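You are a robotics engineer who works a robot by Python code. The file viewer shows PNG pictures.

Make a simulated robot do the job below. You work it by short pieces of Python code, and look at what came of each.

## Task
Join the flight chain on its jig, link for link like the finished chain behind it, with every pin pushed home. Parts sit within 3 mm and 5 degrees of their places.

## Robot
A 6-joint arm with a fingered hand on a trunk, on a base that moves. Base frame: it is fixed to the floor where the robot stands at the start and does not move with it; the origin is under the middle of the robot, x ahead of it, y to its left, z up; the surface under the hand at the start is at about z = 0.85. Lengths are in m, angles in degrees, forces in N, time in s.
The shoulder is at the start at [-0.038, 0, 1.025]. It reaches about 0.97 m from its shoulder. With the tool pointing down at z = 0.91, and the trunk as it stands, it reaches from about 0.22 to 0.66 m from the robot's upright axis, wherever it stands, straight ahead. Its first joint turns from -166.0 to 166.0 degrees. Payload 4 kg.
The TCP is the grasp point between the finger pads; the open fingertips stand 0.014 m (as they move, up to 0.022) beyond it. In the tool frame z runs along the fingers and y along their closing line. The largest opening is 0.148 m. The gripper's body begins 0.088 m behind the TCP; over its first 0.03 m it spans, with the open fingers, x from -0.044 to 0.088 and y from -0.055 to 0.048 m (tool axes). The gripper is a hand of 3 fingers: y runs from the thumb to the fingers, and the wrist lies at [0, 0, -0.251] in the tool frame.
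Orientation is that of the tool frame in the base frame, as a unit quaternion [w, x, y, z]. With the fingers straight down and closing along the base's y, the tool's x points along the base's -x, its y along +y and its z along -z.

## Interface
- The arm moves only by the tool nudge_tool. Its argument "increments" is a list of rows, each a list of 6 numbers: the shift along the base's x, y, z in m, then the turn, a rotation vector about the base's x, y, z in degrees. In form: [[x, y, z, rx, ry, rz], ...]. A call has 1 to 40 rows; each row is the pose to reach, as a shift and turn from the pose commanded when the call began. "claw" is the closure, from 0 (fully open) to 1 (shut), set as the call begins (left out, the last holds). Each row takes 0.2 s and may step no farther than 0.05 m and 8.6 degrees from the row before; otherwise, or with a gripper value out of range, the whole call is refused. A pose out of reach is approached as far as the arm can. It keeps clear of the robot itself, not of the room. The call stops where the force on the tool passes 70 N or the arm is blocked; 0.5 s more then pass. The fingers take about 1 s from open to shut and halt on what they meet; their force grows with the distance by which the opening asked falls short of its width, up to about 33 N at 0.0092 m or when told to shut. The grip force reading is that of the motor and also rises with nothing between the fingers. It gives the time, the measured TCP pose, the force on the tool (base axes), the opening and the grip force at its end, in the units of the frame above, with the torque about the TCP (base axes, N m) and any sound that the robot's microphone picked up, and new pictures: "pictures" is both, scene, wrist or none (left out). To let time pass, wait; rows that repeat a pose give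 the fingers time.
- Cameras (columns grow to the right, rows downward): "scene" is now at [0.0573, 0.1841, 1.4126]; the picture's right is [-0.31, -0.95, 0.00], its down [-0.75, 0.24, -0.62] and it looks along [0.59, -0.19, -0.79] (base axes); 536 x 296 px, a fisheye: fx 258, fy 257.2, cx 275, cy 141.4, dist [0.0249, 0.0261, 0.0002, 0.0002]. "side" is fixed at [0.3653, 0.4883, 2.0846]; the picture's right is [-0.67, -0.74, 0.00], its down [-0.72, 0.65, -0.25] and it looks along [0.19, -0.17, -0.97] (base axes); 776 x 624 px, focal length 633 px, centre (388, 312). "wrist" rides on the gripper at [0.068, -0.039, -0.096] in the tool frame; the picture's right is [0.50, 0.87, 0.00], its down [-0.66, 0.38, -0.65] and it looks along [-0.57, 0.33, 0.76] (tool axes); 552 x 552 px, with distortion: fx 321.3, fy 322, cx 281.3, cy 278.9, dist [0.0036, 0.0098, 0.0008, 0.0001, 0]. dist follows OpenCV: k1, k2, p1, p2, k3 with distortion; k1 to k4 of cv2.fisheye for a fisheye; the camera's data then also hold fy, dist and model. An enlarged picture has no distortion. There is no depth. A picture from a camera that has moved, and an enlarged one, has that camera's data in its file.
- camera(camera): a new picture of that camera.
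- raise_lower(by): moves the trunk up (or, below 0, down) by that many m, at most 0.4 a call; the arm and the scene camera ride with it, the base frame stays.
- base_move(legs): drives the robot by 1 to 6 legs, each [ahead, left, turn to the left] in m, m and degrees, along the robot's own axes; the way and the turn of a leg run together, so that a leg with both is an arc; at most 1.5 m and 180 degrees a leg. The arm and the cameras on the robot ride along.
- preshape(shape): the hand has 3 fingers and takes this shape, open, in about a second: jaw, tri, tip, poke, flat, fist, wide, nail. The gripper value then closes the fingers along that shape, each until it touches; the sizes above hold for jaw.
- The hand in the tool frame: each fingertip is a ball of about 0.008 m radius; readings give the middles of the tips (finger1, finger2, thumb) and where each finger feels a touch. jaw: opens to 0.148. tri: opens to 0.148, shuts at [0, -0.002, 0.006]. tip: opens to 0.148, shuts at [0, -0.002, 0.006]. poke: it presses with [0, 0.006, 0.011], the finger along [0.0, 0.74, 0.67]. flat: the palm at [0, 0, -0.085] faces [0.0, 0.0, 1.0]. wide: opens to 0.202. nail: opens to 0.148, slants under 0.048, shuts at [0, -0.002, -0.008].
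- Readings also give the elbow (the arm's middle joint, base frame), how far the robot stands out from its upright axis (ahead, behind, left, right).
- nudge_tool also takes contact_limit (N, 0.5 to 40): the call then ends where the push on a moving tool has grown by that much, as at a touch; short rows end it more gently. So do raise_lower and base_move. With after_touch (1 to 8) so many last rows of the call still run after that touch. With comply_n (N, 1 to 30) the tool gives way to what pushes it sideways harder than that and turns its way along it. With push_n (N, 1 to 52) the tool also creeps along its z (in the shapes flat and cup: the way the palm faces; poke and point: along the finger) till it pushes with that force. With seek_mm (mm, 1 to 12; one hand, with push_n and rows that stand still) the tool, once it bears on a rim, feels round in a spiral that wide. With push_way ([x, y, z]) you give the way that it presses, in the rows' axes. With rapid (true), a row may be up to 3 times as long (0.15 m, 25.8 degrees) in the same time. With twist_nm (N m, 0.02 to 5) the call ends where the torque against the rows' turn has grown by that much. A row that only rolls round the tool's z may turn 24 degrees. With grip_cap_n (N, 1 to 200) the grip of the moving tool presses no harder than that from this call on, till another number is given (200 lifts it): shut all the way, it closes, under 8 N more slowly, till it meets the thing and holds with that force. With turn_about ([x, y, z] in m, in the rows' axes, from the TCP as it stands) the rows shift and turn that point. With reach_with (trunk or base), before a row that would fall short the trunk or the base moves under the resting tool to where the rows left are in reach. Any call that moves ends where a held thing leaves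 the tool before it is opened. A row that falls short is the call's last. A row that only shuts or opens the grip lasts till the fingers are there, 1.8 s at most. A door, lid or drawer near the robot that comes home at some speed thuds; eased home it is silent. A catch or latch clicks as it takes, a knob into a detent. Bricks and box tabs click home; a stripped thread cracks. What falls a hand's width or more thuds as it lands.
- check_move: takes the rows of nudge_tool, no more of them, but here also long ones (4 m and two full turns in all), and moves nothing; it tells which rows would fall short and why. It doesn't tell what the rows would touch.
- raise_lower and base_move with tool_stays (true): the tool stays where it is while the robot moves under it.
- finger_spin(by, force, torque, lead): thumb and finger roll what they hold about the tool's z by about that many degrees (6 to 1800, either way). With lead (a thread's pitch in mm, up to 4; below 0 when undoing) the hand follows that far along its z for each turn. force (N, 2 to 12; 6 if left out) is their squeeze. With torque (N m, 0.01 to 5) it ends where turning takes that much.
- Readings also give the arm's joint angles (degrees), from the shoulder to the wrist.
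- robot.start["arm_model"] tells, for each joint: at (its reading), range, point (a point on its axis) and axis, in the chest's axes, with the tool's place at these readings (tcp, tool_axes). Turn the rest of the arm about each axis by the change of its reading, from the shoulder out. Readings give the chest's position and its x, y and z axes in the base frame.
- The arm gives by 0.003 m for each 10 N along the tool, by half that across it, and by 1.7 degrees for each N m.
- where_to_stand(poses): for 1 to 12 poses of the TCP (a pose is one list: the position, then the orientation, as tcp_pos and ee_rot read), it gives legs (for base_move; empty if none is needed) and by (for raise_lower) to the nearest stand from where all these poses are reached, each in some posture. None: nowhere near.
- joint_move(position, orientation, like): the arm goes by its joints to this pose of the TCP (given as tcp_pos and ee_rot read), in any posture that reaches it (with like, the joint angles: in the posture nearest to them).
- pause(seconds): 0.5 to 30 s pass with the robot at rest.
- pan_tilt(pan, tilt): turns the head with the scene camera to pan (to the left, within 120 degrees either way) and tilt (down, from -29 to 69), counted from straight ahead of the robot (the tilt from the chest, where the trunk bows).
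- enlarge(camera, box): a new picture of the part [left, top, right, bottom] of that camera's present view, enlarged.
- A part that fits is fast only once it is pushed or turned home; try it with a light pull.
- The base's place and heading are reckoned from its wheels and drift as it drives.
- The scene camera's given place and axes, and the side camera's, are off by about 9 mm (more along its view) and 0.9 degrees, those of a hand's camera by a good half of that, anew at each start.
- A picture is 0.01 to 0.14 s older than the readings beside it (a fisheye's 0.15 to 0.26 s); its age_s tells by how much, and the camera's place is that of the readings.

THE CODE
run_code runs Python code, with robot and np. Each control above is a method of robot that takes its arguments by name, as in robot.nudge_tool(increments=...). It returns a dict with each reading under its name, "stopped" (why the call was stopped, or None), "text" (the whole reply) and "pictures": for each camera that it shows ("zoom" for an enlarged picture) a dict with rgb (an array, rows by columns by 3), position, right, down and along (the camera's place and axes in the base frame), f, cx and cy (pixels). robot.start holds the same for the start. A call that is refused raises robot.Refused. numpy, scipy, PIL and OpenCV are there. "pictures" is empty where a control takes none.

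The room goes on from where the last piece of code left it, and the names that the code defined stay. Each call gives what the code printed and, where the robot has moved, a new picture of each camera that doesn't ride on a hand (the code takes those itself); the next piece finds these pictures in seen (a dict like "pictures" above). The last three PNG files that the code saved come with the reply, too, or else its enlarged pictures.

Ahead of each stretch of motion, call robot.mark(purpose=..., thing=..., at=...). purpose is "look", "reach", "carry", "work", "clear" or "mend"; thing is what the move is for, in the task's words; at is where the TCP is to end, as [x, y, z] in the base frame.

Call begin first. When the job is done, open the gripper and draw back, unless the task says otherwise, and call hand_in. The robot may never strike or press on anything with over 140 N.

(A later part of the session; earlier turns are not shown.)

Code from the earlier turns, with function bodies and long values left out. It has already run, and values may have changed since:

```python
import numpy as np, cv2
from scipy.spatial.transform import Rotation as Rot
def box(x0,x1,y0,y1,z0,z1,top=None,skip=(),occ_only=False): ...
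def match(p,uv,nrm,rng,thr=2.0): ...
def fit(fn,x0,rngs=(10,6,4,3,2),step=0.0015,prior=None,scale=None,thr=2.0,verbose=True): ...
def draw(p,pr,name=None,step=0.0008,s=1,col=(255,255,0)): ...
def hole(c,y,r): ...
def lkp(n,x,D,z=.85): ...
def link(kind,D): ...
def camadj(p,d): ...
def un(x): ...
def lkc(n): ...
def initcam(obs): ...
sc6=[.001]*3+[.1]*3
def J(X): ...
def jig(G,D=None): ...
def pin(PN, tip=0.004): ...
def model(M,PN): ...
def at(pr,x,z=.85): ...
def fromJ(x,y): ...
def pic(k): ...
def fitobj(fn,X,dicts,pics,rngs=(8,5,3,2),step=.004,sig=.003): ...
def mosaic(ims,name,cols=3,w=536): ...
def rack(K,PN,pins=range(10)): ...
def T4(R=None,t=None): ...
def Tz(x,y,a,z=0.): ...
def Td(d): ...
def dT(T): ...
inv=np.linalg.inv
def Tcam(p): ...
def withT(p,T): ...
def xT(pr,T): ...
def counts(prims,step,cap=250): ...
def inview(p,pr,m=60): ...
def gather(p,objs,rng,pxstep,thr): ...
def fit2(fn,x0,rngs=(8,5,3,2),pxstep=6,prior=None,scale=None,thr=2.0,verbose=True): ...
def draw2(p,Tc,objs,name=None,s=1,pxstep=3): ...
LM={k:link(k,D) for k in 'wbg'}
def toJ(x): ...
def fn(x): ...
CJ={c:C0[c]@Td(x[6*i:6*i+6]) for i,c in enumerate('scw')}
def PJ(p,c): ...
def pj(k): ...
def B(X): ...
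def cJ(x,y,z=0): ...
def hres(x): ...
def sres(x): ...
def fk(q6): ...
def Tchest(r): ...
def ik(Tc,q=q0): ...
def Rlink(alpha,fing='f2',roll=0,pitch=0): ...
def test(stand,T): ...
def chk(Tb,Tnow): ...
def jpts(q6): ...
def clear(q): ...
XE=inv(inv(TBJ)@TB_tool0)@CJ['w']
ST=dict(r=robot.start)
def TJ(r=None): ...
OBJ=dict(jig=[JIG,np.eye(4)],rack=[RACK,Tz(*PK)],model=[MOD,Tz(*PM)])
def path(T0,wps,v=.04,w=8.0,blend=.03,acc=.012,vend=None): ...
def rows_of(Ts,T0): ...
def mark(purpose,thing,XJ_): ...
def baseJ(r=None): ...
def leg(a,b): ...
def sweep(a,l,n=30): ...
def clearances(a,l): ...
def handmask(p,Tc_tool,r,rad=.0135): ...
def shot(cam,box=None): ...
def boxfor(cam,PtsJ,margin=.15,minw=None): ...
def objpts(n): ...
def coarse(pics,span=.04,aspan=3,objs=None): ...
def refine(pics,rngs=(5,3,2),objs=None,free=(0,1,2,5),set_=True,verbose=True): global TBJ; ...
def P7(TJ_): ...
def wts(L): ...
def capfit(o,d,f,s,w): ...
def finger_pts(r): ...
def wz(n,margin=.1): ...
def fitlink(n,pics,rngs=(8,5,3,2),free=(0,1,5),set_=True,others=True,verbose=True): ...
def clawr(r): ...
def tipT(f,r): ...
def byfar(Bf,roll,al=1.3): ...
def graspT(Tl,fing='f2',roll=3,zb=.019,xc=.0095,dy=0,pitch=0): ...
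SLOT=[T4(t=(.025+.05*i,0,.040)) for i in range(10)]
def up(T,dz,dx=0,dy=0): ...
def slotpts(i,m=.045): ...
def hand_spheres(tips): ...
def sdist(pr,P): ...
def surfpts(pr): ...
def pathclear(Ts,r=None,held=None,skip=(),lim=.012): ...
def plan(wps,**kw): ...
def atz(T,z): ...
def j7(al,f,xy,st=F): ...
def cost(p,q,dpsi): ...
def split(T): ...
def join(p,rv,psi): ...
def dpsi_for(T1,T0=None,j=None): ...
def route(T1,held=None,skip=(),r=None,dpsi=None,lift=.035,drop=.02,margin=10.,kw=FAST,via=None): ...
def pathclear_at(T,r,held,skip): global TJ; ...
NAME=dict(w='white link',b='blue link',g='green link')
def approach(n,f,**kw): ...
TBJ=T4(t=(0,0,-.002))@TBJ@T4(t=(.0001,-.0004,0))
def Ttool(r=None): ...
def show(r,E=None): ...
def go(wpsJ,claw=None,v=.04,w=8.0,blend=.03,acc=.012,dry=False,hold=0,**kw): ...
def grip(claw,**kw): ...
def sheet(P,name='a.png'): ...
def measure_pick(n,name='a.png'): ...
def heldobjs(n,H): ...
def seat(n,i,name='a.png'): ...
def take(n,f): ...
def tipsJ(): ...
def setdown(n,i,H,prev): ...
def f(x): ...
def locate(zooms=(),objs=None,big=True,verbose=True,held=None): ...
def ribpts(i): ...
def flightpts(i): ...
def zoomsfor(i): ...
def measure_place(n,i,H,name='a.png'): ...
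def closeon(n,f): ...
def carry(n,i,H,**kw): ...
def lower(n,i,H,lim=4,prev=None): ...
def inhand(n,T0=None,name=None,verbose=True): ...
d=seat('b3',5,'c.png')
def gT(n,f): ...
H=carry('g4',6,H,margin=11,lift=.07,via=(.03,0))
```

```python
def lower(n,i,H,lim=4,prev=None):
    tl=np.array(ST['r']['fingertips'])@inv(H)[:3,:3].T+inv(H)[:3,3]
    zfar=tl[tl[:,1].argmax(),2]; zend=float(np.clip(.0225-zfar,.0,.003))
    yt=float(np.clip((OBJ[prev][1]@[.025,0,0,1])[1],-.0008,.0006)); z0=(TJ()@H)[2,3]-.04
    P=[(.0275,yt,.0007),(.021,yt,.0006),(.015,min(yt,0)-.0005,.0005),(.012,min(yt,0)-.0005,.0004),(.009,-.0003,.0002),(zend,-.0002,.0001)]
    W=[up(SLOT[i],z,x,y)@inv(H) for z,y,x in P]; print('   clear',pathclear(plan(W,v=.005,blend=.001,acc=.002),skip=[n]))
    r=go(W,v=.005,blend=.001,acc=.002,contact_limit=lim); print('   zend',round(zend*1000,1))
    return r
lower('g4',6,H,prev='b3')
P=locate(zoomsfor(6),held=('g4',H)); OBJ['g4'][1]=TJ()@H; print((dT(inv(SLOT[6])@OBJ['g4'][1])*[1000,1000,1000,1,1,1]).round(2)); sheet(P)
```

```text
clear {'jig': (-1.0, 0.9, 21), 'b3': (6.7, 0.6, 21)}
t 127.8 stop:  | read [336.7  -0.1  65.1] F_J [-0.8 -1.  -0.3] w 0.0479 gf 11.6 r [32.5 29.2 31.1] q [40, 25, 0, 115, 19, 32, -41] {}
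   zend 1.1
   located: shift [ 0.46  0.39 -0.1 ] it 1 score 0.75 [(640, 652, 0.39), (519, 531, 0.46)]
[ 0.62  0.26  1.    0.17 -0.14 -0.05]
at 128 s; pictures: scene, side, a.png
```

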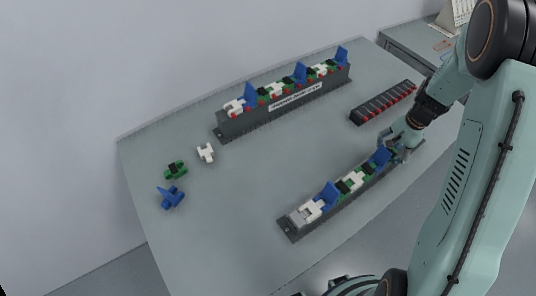

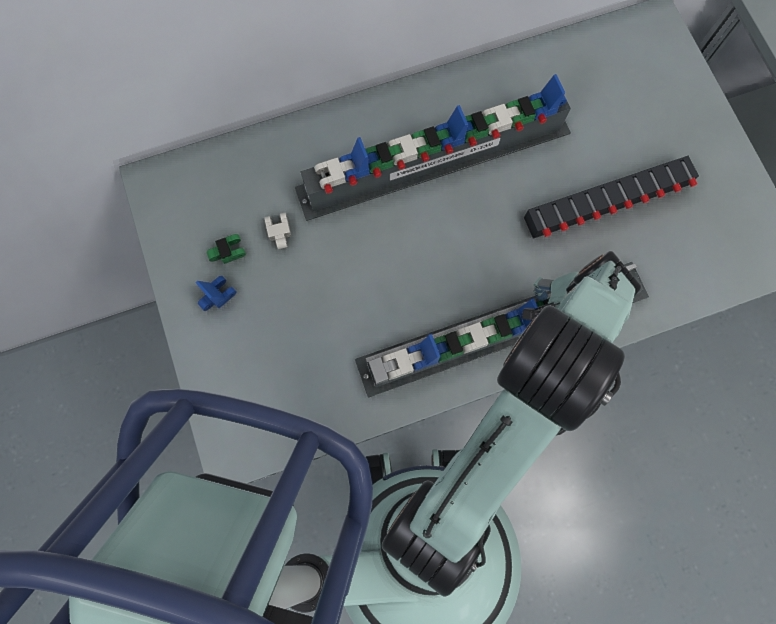

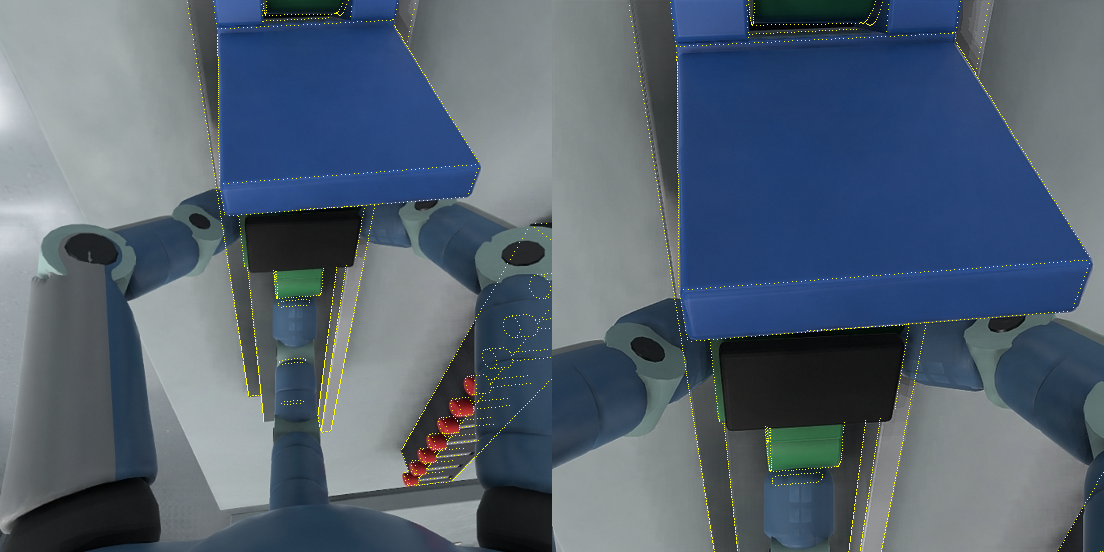

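```python
mark('clear','green link',TJ()[:3,3]+[0,0,.08])
grip(clawr(.042)); OBJ['g4'][1]=SLOT[6].copy()
print(pathclear_at(gT('w2','f2'),.042,None,()))
approach('w2','f2',lift=.08,drop=.05,margin=14)
def sidecheck(ns,i,name='c.png'):
    ps=shot('side',boxfor('side',slotpts(i,.085)))
    for n in ns: fitlink(n,[ps],rngs=(5,3,2),verbose=False); print('  ',n,(OBJ[n][1][:3,3]*1000).round(1),round(np.degrees(np.arctan2(OBJ[n][1][1,0],OBJ[n][1][0,0])),2),fit2.info)
    draw2(ps,CJ['s'],list(OBJ.values()),name)
sidecheck(['g2','b3','g4'],5)
```

```text
t 129.0 stop:  | read [336.7   0.   64.9] F_J [ 0.  -0.1  0.4] w 0.068 gf 0.1 r [43.4 41.4 42.1] q [40, 25, 0, 115, 19, 32, -41] {}
{'w2': (5.3, 0.0, 65), 'table': (3.3, 0.0, 65)}
   route z 0.157 1 turn -95 {'jig': (7.4, 0.0, 43), 'g4': (4.2, 0.0, 21)}
t 133.0 stop:  | read [-121.3  338.4   60.5] F_J [-0.2  0.9 -0.2] w 0.0671 gf 0.0 r [41.5 41.4 42.1] q [-27, 48, 0, 68, -12, 60, 142] {}
   located: shift [-2.29 -0.17 -1.39] it 1 score 0.76 [(385, 405, 0.35), (592, 606, 0.42)]
fit [(590, 605, 0.42)] score 0.75
w2 moved by [-0. -0.  0.] -> [-120.5  347.8    0. ] [  0.     0.   -95.55]
   g2 [225.3  -0.3  40. ] -0.8 [(249, 255, 0.4)]
   b3 [275.6  -0.2  40. ] 1.22 [(312, 328, 0.41)]
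   g4 [325.4  -0.5  40. ] -0.62 [(214, 221, 0.34)]
at 133 s; pictures: scene, side, a.png, c.png
```

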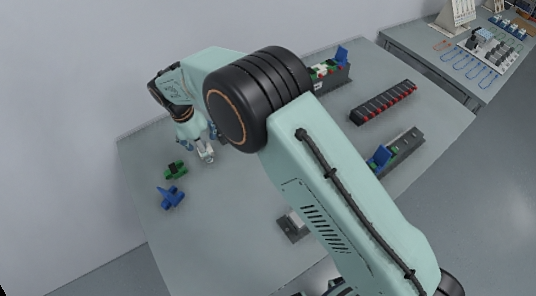

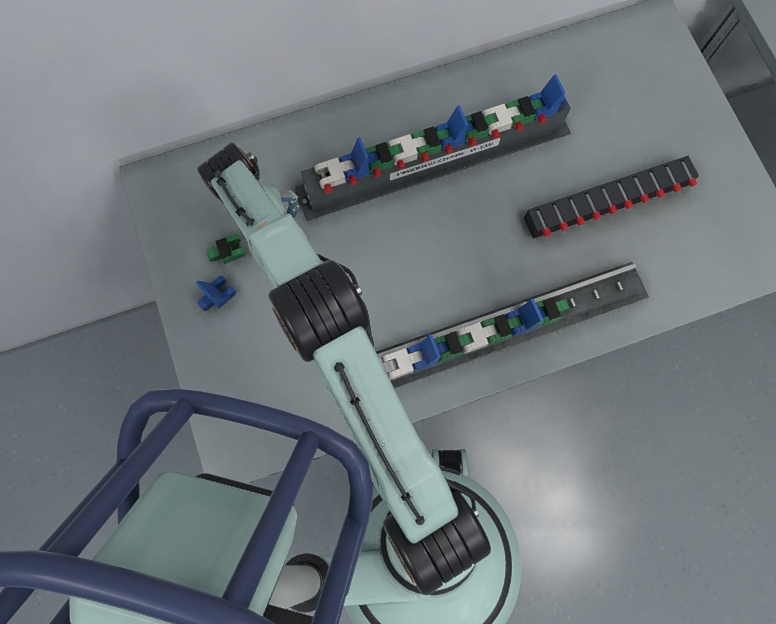

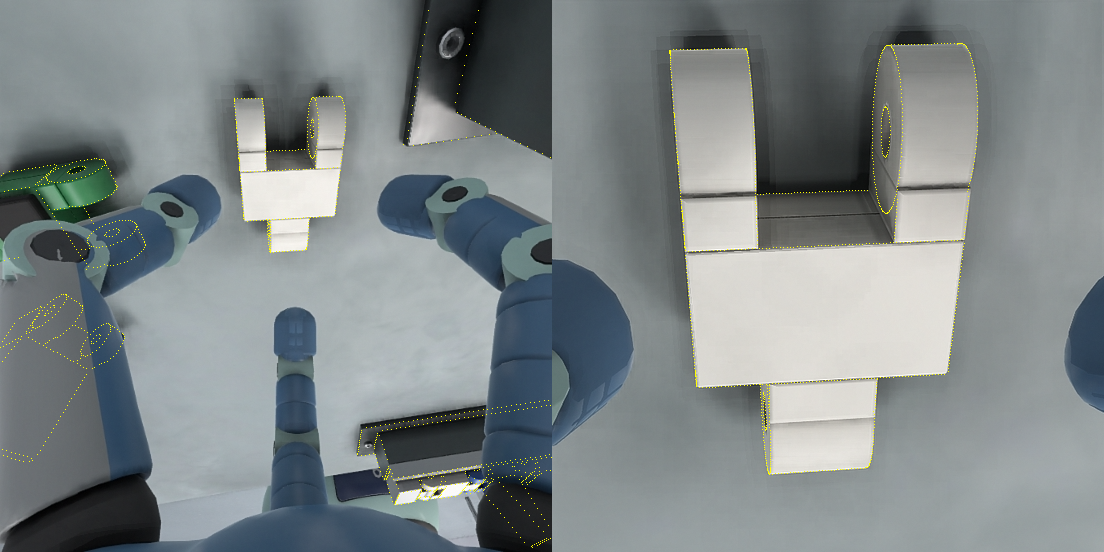

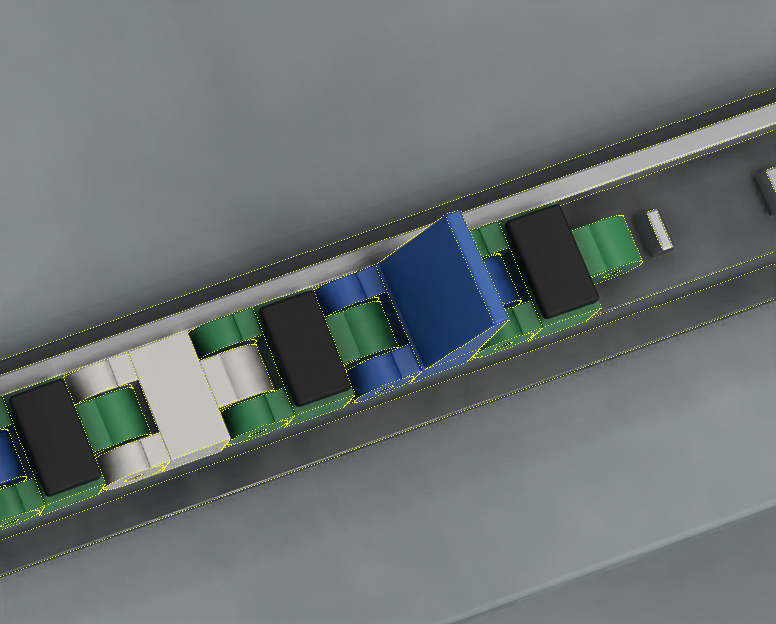

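```python
H=take('w2','f2')
H=carry('w2',7,H,margin=14,lift=.05)
```

```text
clear {'w2': (4.0, 0.5, 21), 'table': (3.7, 0.83, 65)}
t 134.3 stop:  | read [-119.7  338.3   26. ] F_J [0.6 0.2 0.3] w 0.0671 gf 0.1 r [41.5 41.4 42.1] q [-26, 50, 0, 68, -12, 57, 143] {}
   rest [-0.   0.6 -0.6]
t 135.6 stop:  | read [-119.7  338.4   26.2] F_J [-0.2 -0.1  0.3] w 0.0465 gf 12.0 r [32.4 30.8 30.9] q [-26, 50, 0, 68, -12, 57, 143] {}
   in hand: moved [ 0.68  2.36 -0.07  0.23  0.56 -0.41] score 0.87 0.84 tips [[-6.3, 26.2, 22.3], [40.1, -1.8, 19.5], [-7.0, -28.2, 15.8]]
   route z 0.152 1 turn 96 {'g4': (7.1, 0.99, 166), 'table': (7.6, 0.0, 194)}
t 139.8 stop:  | read [389.9  -0.7  96.2] F_J [-0.3  1.3 -0.9] w 0.0472 gf 12.3 r [32.  27.6 30.9] q [44, 26, 0, 105, 17, 40, -43] {}
   !! reading differs from the aim [385.2  -2.8  96.2]
   in hand: moved [-1.6  -0.01  0.21  1.38  0.44  1.01] score 0.80 0.70 tips [[-5.1, 25.8, 22.9], [38.2, -1.5, 20.1], [-6.0, -27.8, 16.2]]
   located: shift [ 1.06  0.78 -0.66] it 1 score 0.69 [(425, 481, 0.37), (323, 378, 0.34)]
   link vs place [ 0.43  0.76 30.56  1.44  0.5   1.25]
at 140 s; pictures: scene, side, b.png, a.png
```

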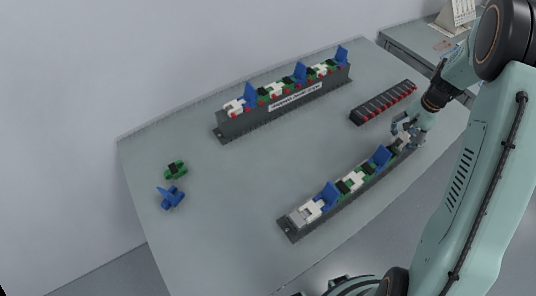

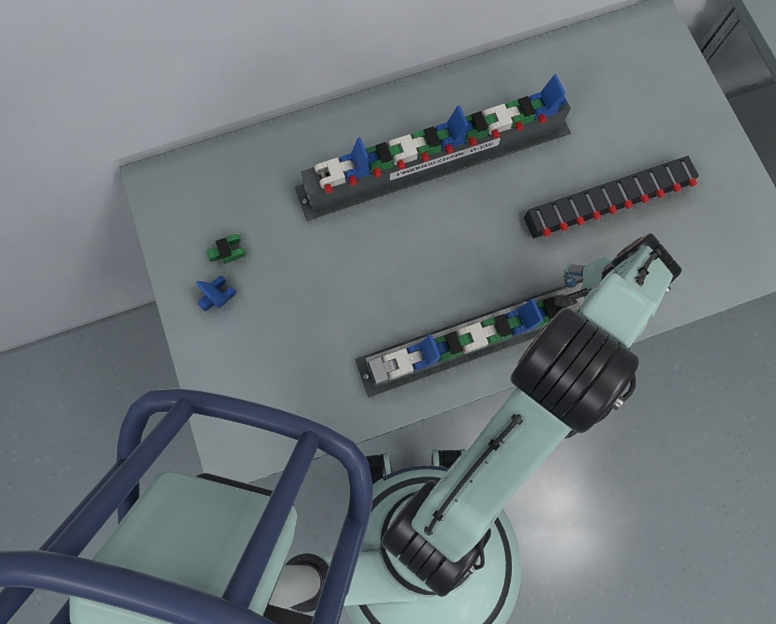

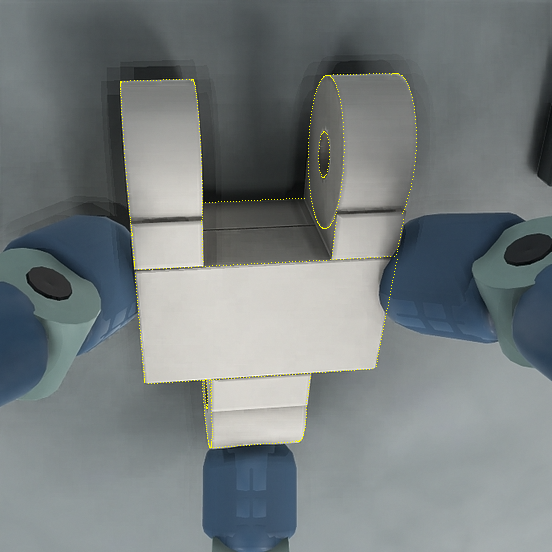

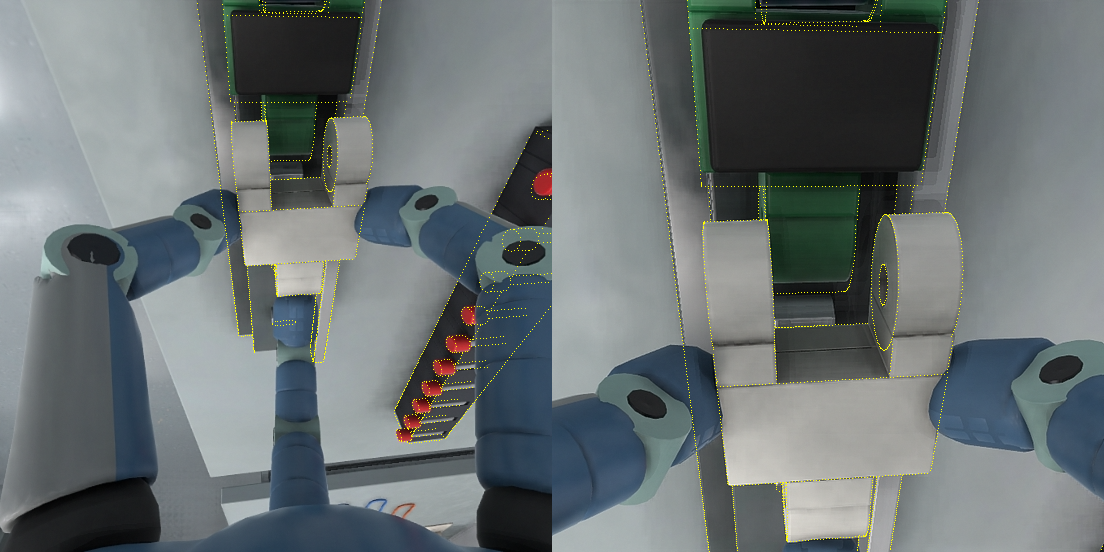

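```python
_locate2=locate
def locate(zooms=(),objs=None,big=True,verbose=True,held=None):
    T0=TJ()
    if big:
        pw=shot('wrist'); c=T4(t=T0[:3,3]); res=[]
        rd=TJ(ST['r'])[:3,3]-T0[:3,3]
        for st in [np.zeros(3),rd,(.003,0,0),(-.003,0,0),(0,.003,0),(0,-.003,0)]:
            ST['E']=TBJ@T4(t=st)@T0; ob=(objs or list(OBJ.values())) if held is None else heldobjs(*held)
            A=lambda d:c@Td(d)@inv(c)@T0
            d=fit2(lambda d:[(pw,A(d)@XE,ob)],np.r_[st,0,0,0],rngs=(6,3,2),pxstep=5,scale=sc6,prior=lambda d:np.r_[d[:3]/.003,d[3:5]/.06,d[5]/.2],verbose=False)
            res.append((round(fit2.score,3),tuple((d*[1000,1000,1000,1,1,1]).round(1)),d))
        res.sort(key=lambda a:-a[0]); ST['E']=TBJ@A(res[0][2])
        if verbose: print('   starts',[(a[0],[float(v) for v in a[1][:3]]) for a in res])
    P=_locate2(zooms,objs,False,False,held); locate.score=fit2.score
    if verbose: print('   located: shift',((TJ()[:3,3]-T0[:3,3])*1000).round(2),'score %.2f'%fit2.score,fit2.info)
    return P
H=measure_place('w2',7,H)
```

```text
in hand: moved [ 0.    0.    0.01  0.   -0.01  0.01] score 0.82 0.70 tips [[-5.0, 25.8, 22.9], [38.2, -1.5, 20.1], [-6.0, -27.8, 16.2]]
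   starts [(0.749, [2.6, 0.1, -0.4]), (0.687, [-0.1, 0.0, 0.0]), (0.673, [2.8, 0.1, -0.3]), (0.654, [-0.1, 0.3, 0.1]), (0.588, [-1.9, -0.0, 0.2]), (0.464, [-0.0, -1.2, 0.1])]
   located: shift [ 2.41  0.   -0.06] score 0.79 [(434, 453, 0.38), (381, 385, 0.3)]
   link vs place [ 2.8   0.76 30.53  1.45  0.56  1.31]
at 140 s; pictures: a.png
```

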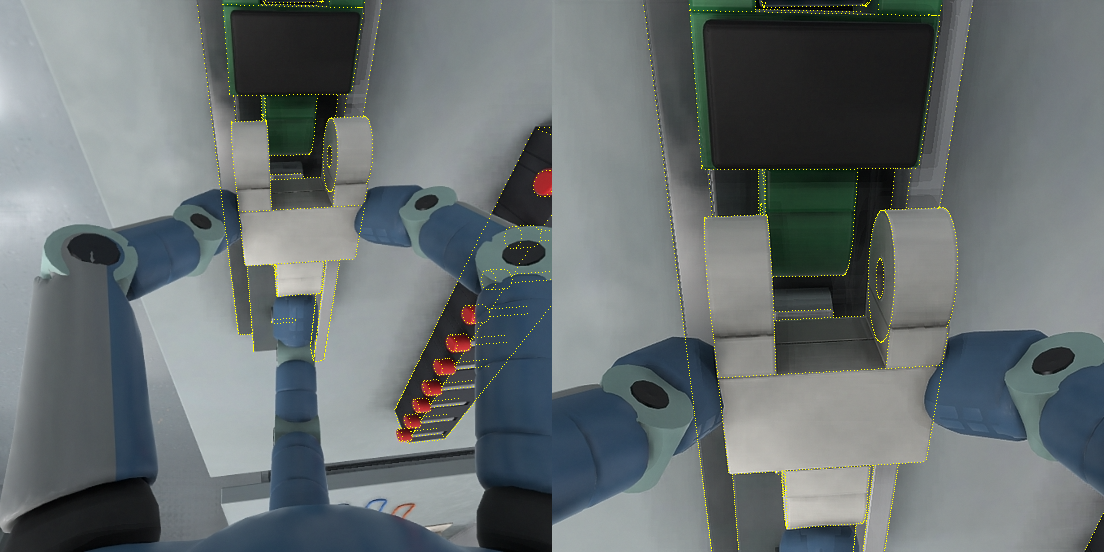

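```python
def setdown(n,i,H,prev):
    lower(n,i,H,prev=prev); H1=inhand(n,H); P=locate(zoomsfor(i),held=(n,H1),big=False); OBJ[n][1]=TJ()@H1; d=dT(inv(SLOT[i])@OBJ[n][1])
    print('   link vs place',(d*[1000,1000,1000,1,1,1]).round(2)); sheet(P,'c.png')
    assert d[2]<.0055 and abs(d[0])<.0015 and abs(d[1])<.0018
    mark('clear',NAME[n[0]],TJ()[:3,3]+[0,0,.06])
    grip(clawr(.042)); d=seat(n,i,'c.png'); assert abs(d[2])<1 and abs(d[3])<1.6 and abs(d[4])<1.6
setdown('w2',7,H,'g4')
print(pathclear_at(gT('g1','f2'),.042,None,()))
approach('g1','f2',lift=.05,drop=.04,margin=14)
```

```text
clear {'jig': (-0.7, 0.88, 21), 'g4': (7.7, 0.5, 21)}
t 141.7 stop:  | read [385.2  -2.9  67.7] F_J [2.  1.  0.8] w 0.0468 gf 11.9 r [32.  27.9 30.9] q [43, 29, 0, 106, 16, 36, -40] {}
   zend 0.0
   in hand: moved [0.01 0.17 0.02 0.22 0.37 0.14] score 0.84 0.72 tips [[-5.1, 25.7, 22.7], [38.3, -3.2, 20.3], [-6.2, -27.8, 16.3]]
   located: shift [ 0.14 -0.6   1.73] score 0.78 [(518, 531, 0.37), (476, 492, 0.41)]
   link vs place [ 0.29 -0.52  1.74  0.39  0.32 -0.07]
t 142.9 stop:  | read [384.3  -1.4  68. ] F_J [1.2 0.  0. ] w 0.0683 gf 0.1 r [42.  41.5 42.2] q [43, 29, 0, 106, 16, 36, -40] {}
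   seated vs place [ 2.02 -0.27 -0.39 -0.22 -0.3  -0.34] [(274, 286, 0.38)] 0.8
{'g1': (5.3, 0.0, 65), 'table': (3.3, 0.0, 65)}
   route z 0.152 1 turn 183 {'jig': (7.4, 0.0, 21), 'w2': (3.9, 0.0, 21)}
Traceback (most recent call last):
  File "code76", line 10, in <module>
    approach('g1','f2',lift=.05,drop=.04,margin=14)
    ~~~~~~~~^^^^^^^^^^^^^^^^^^^^^^^^^^^^^^^^^^^^^^^
  File "code50", line 38, in approach
    W=route(Th,r=.042,**kw); mark('reach',NAME[n[0]],Tg[:3,3]); go(W,**FAST); measure_pick(n)
                                                                ~~^^^^^^^^^^
  File "code51", line 20, in go
    assert c.startswith('every row'),c
           ~~~~~~~~~~~~^^^^^^^^^^^^^
AssertionError: would fall short: row 26, 27, 28, 29 (row 26: joint 6 at its end (1 is at the shoulder); short by 0.005 m and 58.0 degrees; another posture of the arm reaches the last pose; with reach_with the robot looks for a place from which the rows are in reach)
at 143 s; pictures: scene, side, c.png
```

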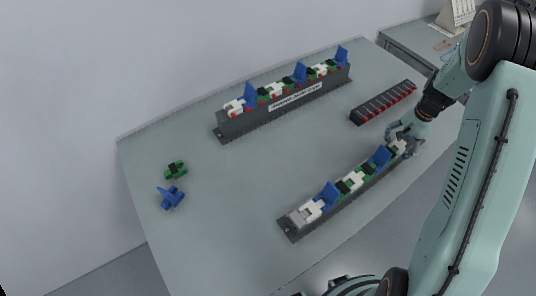

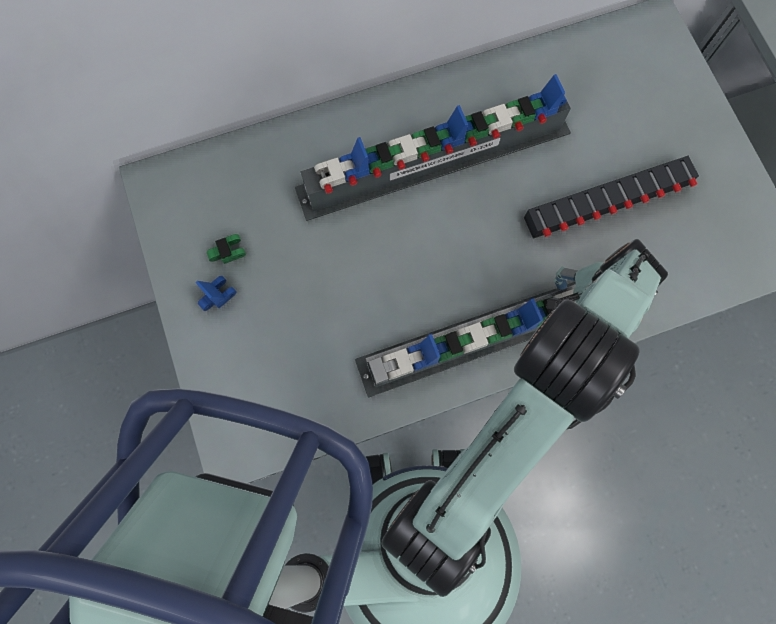

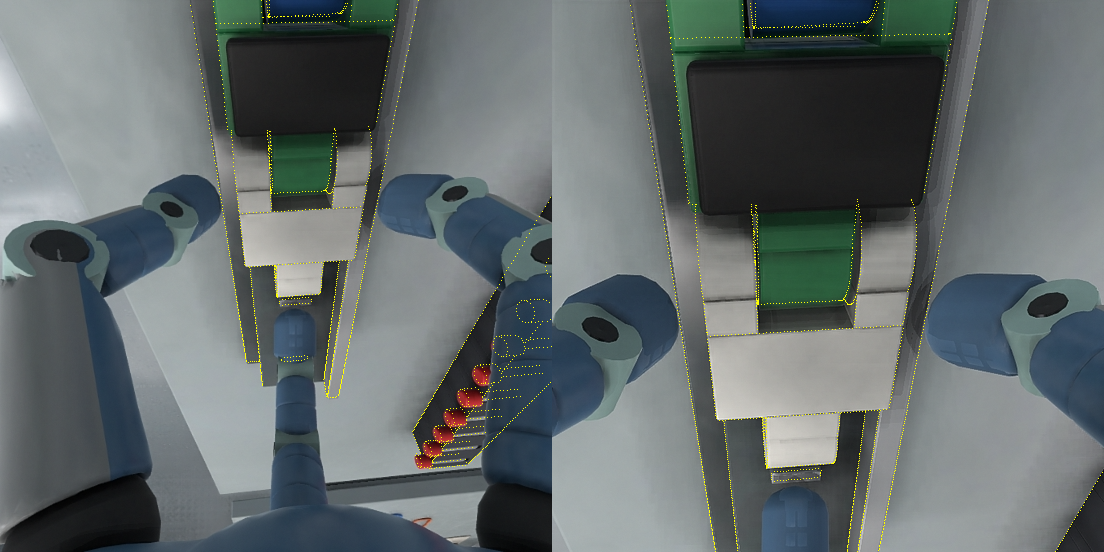

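```python
def rows_of(Ts,T0):
    out=[];prev=np.zeros(3)
    for T in Ts:
        rv=np.degrees(Rot.from_matrix(T[:3,:3]@T0[:3,:3].T).as_rotvec()); a=np.linalg.norm(rv)
        if a>1e-6:
            alt=rv*(1-360/a)
            if np.linalg.norm(alt-prev)<np.linalg.norm(rv-prev): rv=alt
        prev=rv; out.append([float(v) for v in np.r_[T[:3,3]-T0[:3,3],rv]])
    return out
def seat(n,i,name='a.png'):
    OBJ[n][1]=SLOT[i].copy(); P=locate([slotpts(i)],[(o[0],o[1],k!=n) for k,o in OBJ.items()],verbose=False)
    T=fitlink(n,P[1:],rngs=(8,4,2),free=range(6),verbose=False,set_=False); d=dT(inv(SLOT[i])@T)*[1000,1000,1000,1,1,1]
    print('   seated vs place',d.round(2),fit2.info,round(fit2.score,2),round(locate.score,2))
    if abs(d[2])<1 and abs(d[3])<1.6 and abs(d[4])<1.6: fitlink(n,P[1:],rngs=(6,3,2),verbose=False)
    else: OBJ[n][1]=T
    if name: sheet(P,name)
    return d
d=seat('w2',7,'c.png'); assert abs(d[0])<1.2
approach('g1','f2',lift=.05,drop=.04,margin=14)
sidecheck(['g4','w2'],6,'b.png')
```

```text
seated vs place [ 1.95 -0.29 -0.28 -0.22 -0.22 -0.34] [(273, 287, 0.38)] 0.77 0.75
Traceback (most recent call last):
  File "code77", line 19, in <module>
    d=seat('w2',7,'c.png'); assert abs(d[0])<1.2
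                                   ^^^^^^^^^^^^^
AssertionError
at 143 s; pictures: c.png
```

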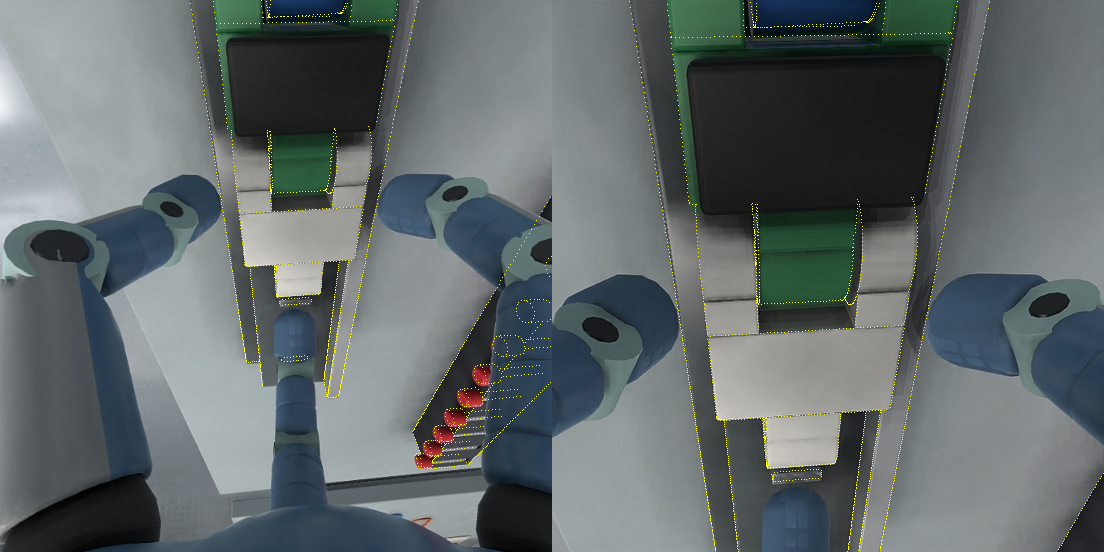

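```python
OBJ['w2'][1]=SLOT[7].copy(); ST['E']=TBJ@T4(t=(-.001,0,0))@TJ()
approach('g1','f2',lift=.05,drop=.04,margin=14)
sidecheck(['b3','g4','w2'],6,'b.png')
```

```text
route z 0.152 1 turn 183 {'jig': (7.5, 0.0, 21), 'w2': (3.7, 0.0, 21)}
t 149.2 stop:  | read [-246.1  345.4   63.3] F_J [0.4 0.8 0.6] w 0.0672 gf 0.1 r [42.  41.5 42.2] q [-34, 60, 0, 44, -2, 77, -133] {}
   starts [(0.753, [-1.8, 0.0, 0.4]), (0.732, [-1.8, 0.1, 0.8]), (0.692, [-0.4, 0.4, 0.6]), (0.478, [0.2, 1.4, 1.6]), (0.438, [2.5, 0.4, 2.2]), (0.291, [-0.6, -2.8, -0.3])]
   located: shift [-1.7   0.01  0.8 ] score 0.75 [(285, 289, 0.4), (611, 631, 0.46)]
fit [(493, 509, 0.47)] score 0.73
g1 moved by [ 0.   -0.03 -0.05] -> [-236.1  345.     0. ] [   0.     0.  -178.4]
   b3 [275.6  -0.3  40. ] 0.89 [(311, 328, 0.48)]
   g4 [325.3  -0.6  40. ] -0.75 [(185, 194, 0.33)]
   w2 [375.3  -0.3  40. ] -0.25 [(253, 273, 0.28)]
at 149 s; pictures: scene, side, a.png, b.png
```

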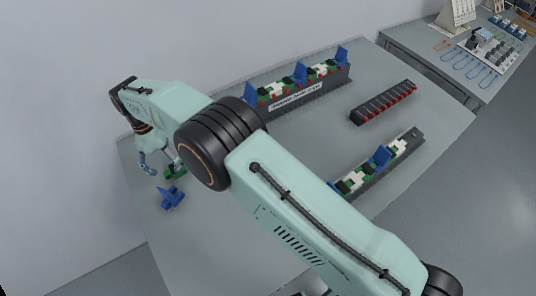

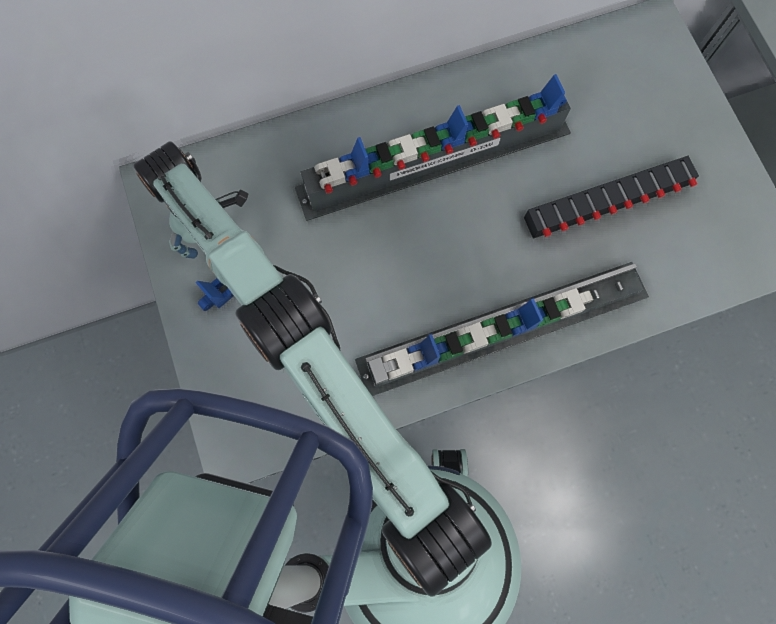

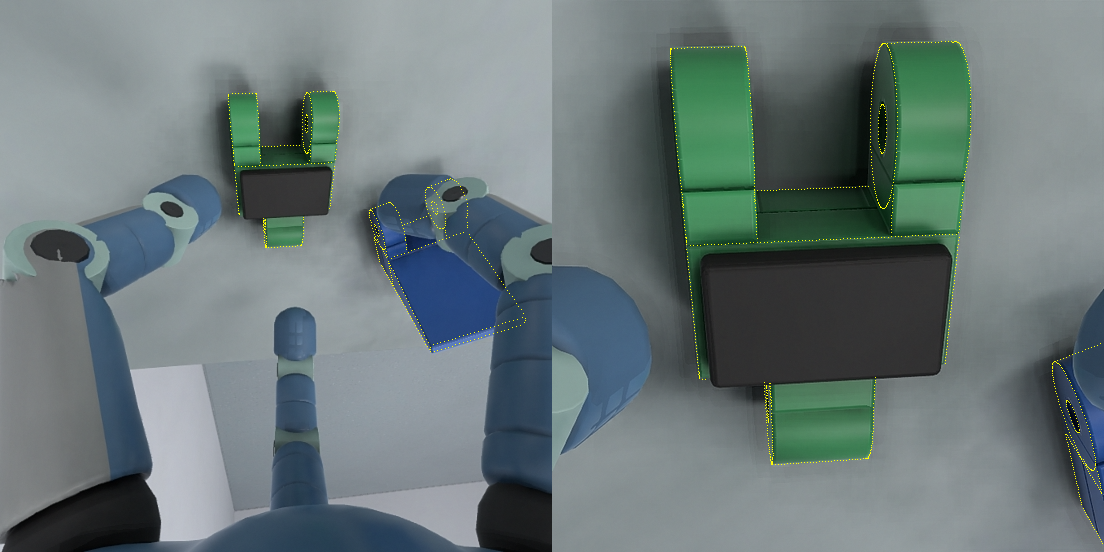

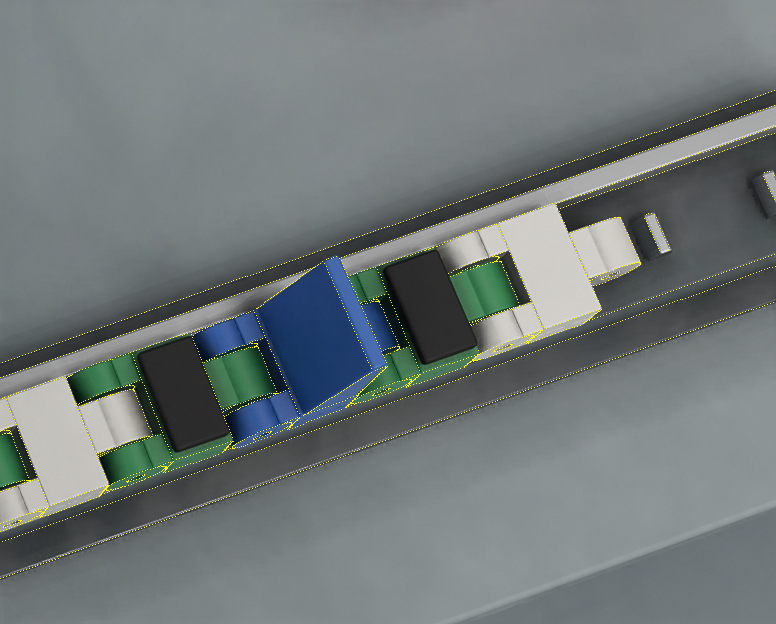

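```python
p=wz('g1',.1); Tc=inv(TBJ)@p['Tb']; Tl=OBJ['g1'][1]
def pad(x): return box(-x[0],x[0],-x[1],x[1],.024,x[2],top=(-x[3],x[3],-x[4],x[4]),skip=(0,1,2,3,5,9,11))
x=fit(lambda x:[(withT(p,Tc),xT([pad(x)],Tl))],[.011,.0205,.028,.0105,.020],rngs=(6,4,2),step=.0008,scale=[.001]*5,prior=lambda x:np.r_[(x[2]-.028)/.0001,(x[[0,1,3,4]]-[.011,.0205,.0105,.02])/.001]); print(x)
LM['g'][-1]=pad(x); draw2(p,Tc,[OBJ['g1']],'c.png')
H=take('g1','f2')
H=carry('g1',8,H,margin=14,lift=.06)
```

```text
fit [(124, 126, 0.09)]
[0.0105 0.0202 0.028  0.0115 0.02  ]
   clear {'g1': (5.4, 0.5, 21), 'table': (3.7, 0.83, 65)}
t 150.3 stop:  | read [-244.7  345.6   24. ] F_J [ 0.4  0.7 -0.2] w 0.0672 gf 0.1 r [42.  41.5 42.2] q [-34, 62, 0, 44, -2, 74, -133] {}
   rest [ 0.4 -0.4  1.1]
t 152.0 stop:  | read [-244.9  345.6   24.5] F_J [0.  0.  0.2] w 0.0465 gf 11.6 r [30.8 26.  31. ] q [-34, 62, 0, 44, -2, 74, -133] {}
   in hand: moved [-4.05  1.99  1.    2.59  0.35 -0.33] score 0.76 0.79 tips [[-0.6, 25.6, 19.6], [39.8, -1.1, 18.1], [-1.3, -28.6, 15.3]]
   route z 0.15 1 turn -181 {'w2': (7.1, 0.99, 166), 'table': (7.9, 0.0, 122)}
t 158.3 stop:  | read [441.7  -1.9  95.3] F_J [ 0.7  0.8 -0.3] w 0.0474 gf 12.0 r [31.3 24.6 31.7] q [46, 33, 0, 93, 13, 47, -41] {}
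   in hand: moved [-1.98 -0.84 -0.26  1.51  2.48  2.  ] score 0.74 0.73 tips [[-1.6, 25.7, 18.6], [39.5, -2.4, 20.0], [-1.6, -27.8, 16.9]]
   starts [(0.806, [2.8, -0.2, -0.1]), (0.803, [2.8, -0.2, -0.1]), (0.751, [0.1, -0.3, 0.1]), (0.692, [0.0, -0.2, 0.2]), (0.598, [-0.8, -0.5, 0.7]), (0.58, [-3.3, -0.3, 0.2])]
   located: shift [ 2.78 -0.33 -0.14] score 0.83 [(300, 305, 0.27), (346, 351, 0.28)]
   link vs place [ 1.8  -1.1  30.61  1.64  2.51  1.96]
at 158 s; pictures: scene, side, c.png, b.png, a.png
```

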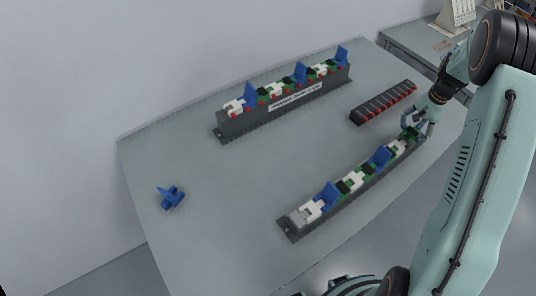

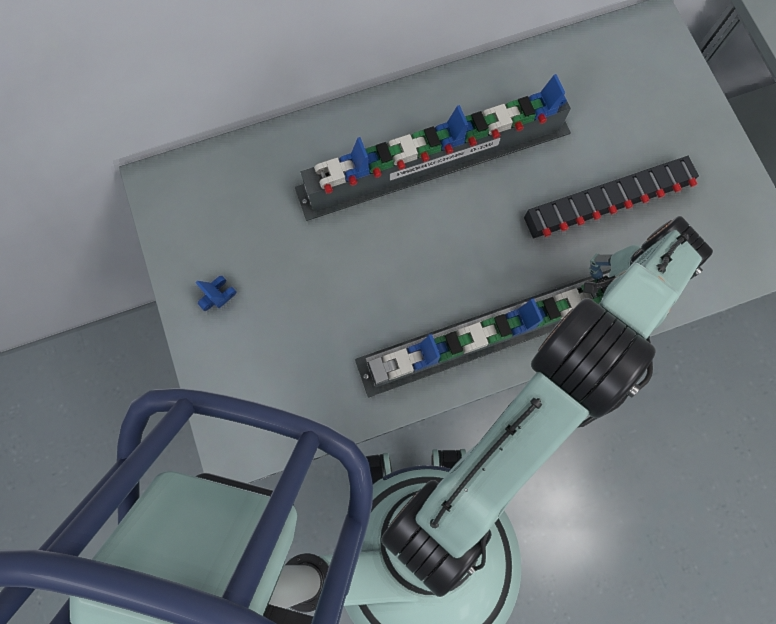

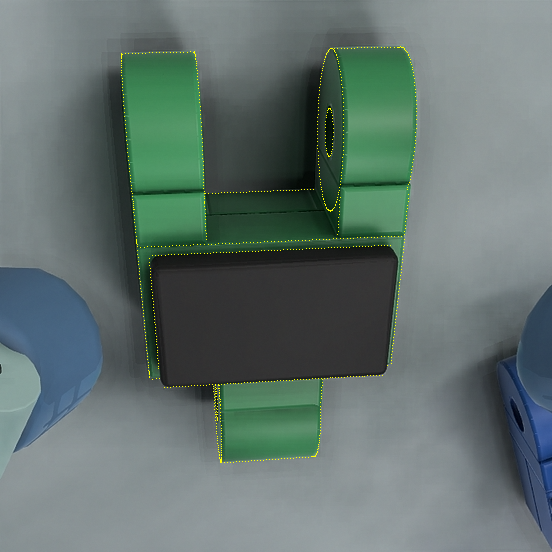

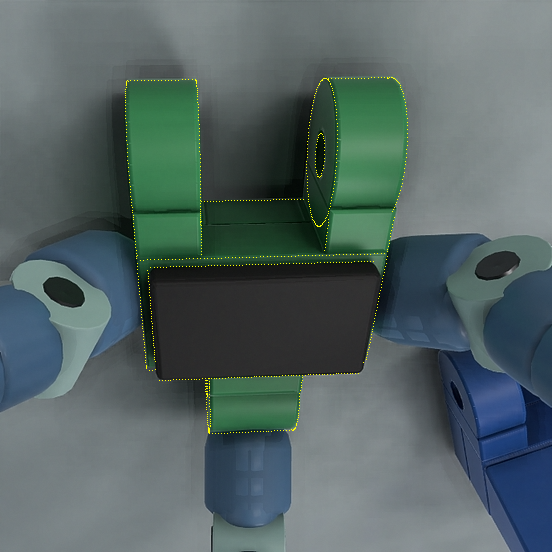

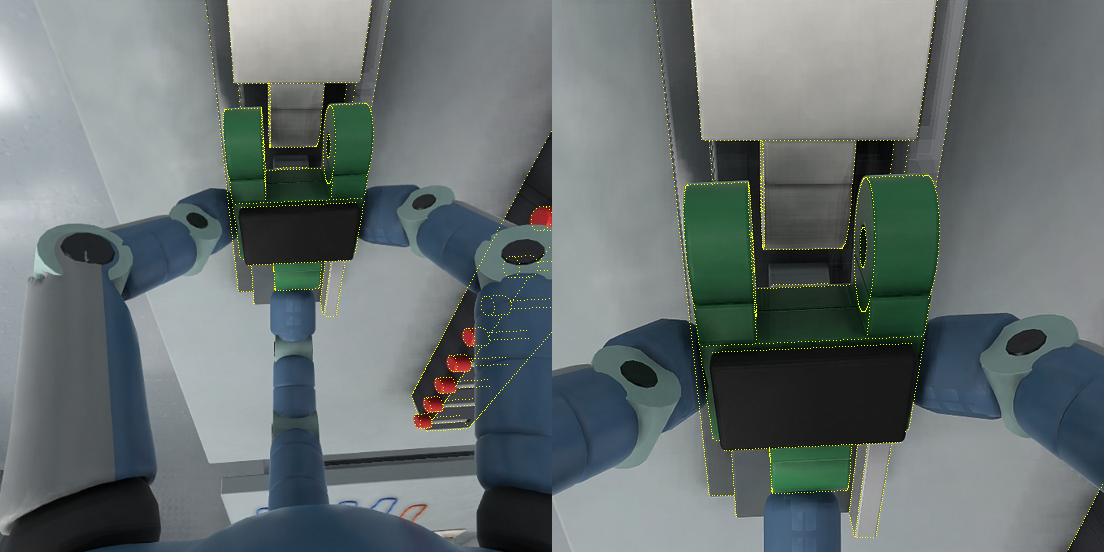

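```python
def setdown(n,i,H,prev):
    lower(n,i,H,prev=prev); H1=inhand(n,H); P=locate(zoomsfor(i),held=(n,H1),big=False); OBJ[n][1]=TJ()@H1; d=dT(inv(SLOT[i])@OBJ[n][1])
    print('   link vs place',(d*[1000,1000,1000,1,1,1]).round(2)); sheet(P,'c.png')
    assert d[2]<.006 and abs(d[0])<.0015 and abs(d[1])<.0018
    mark('clear',NAME[n[0]],TJ()[:3,3]+[0,0,.06])
    grip(clawr(.042)); d=seat(n,i,'c.png'); assert abs(d[2])<1 and abs(d[3])<1.6 and abs(d[4])<1.6
setdown('g1',8,H,'w2')
approach('b2','f2',lift=.05,drop=.02,margin=14)
```

```text
clear {'jig': (-2.1, 0.88, 21), 'w2': (7.4, 0.5, 21)}
t 160.0 stop:  | read [437.9  -0.7  68.7] F_J [ 2.1 -1.3  0.8] w 0.0469 gf 12.3 r [31.8 24.7 31.7] q [44, 34, 0, 96, 9, 41, -35] {}
   zend 3.0
   in hand: moved [ 1.02  0.21 -0.32 -0.4  -1.09 -0.39] score 0.79 0.74 tips [[-2.1, 26.1, 19.7], [39.1, -1.3, 19.0], [-2.1, -28.2, 17.0]]
   located: shift [-0.5  -0.39  1.55] score 0.90 [(309, 309, 0.29), (398, 400, 0.29)]
   link vs place [ 0.64 -0.42  4.21 -0.46 -1.15 -0.34]
t 161.1 stop:  | read [437.4  -0.4  68.2] F_J [ 0.8 -0.2  0.5] w 0.0692 gf 0.1 r [42.8 41.6 41.6] q [44, 34, 0, 96, 10, 41, -35] {}
   seated vs place [ 0.81  0.29 -0.28  0.8   0.33  0.18] [(321, 328, 0.43)] 0.67 0.91
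   route z 0.144 1 turn 204 {'jig': (6.6, 0.0, 21), 'g1': (5.0, 0.0, 21)}
t 167.7 stop:  | read [-290.4  257.3  100.2] F_J [-0.4 -0.6  0.4] w 0.0686 gf 0.0 r [40.9 41.6 41.6] q [-42, 44, 0, 69, -6, 68, -144] {}
   starts [(0.821, [-0.6, 1.0, -0.3]), (0.821, [-0.6, 1.0, -0.3]), (0.821, [-0.6, 1.0, -0.3]), (0.821, [-0.6, 1.0, -0.3]), (0.715, [0.1, 1.4, -0.6]), (0.352, [0.4, -2.1, -0.8])]
   located: shift [-0.59  0.97 -0.23] score 0.79 [(173, 179, 0.31), (446, 452, 0.38)]
fit [(446, 452, 0.38)] score 0.77
b2 moved by [-0.01 -0.    0.02] -> [-281.4  260.     0. ] [   0.      0.   -157.11]
at 168 s; pictures: scene, side, c.png, a.png
```

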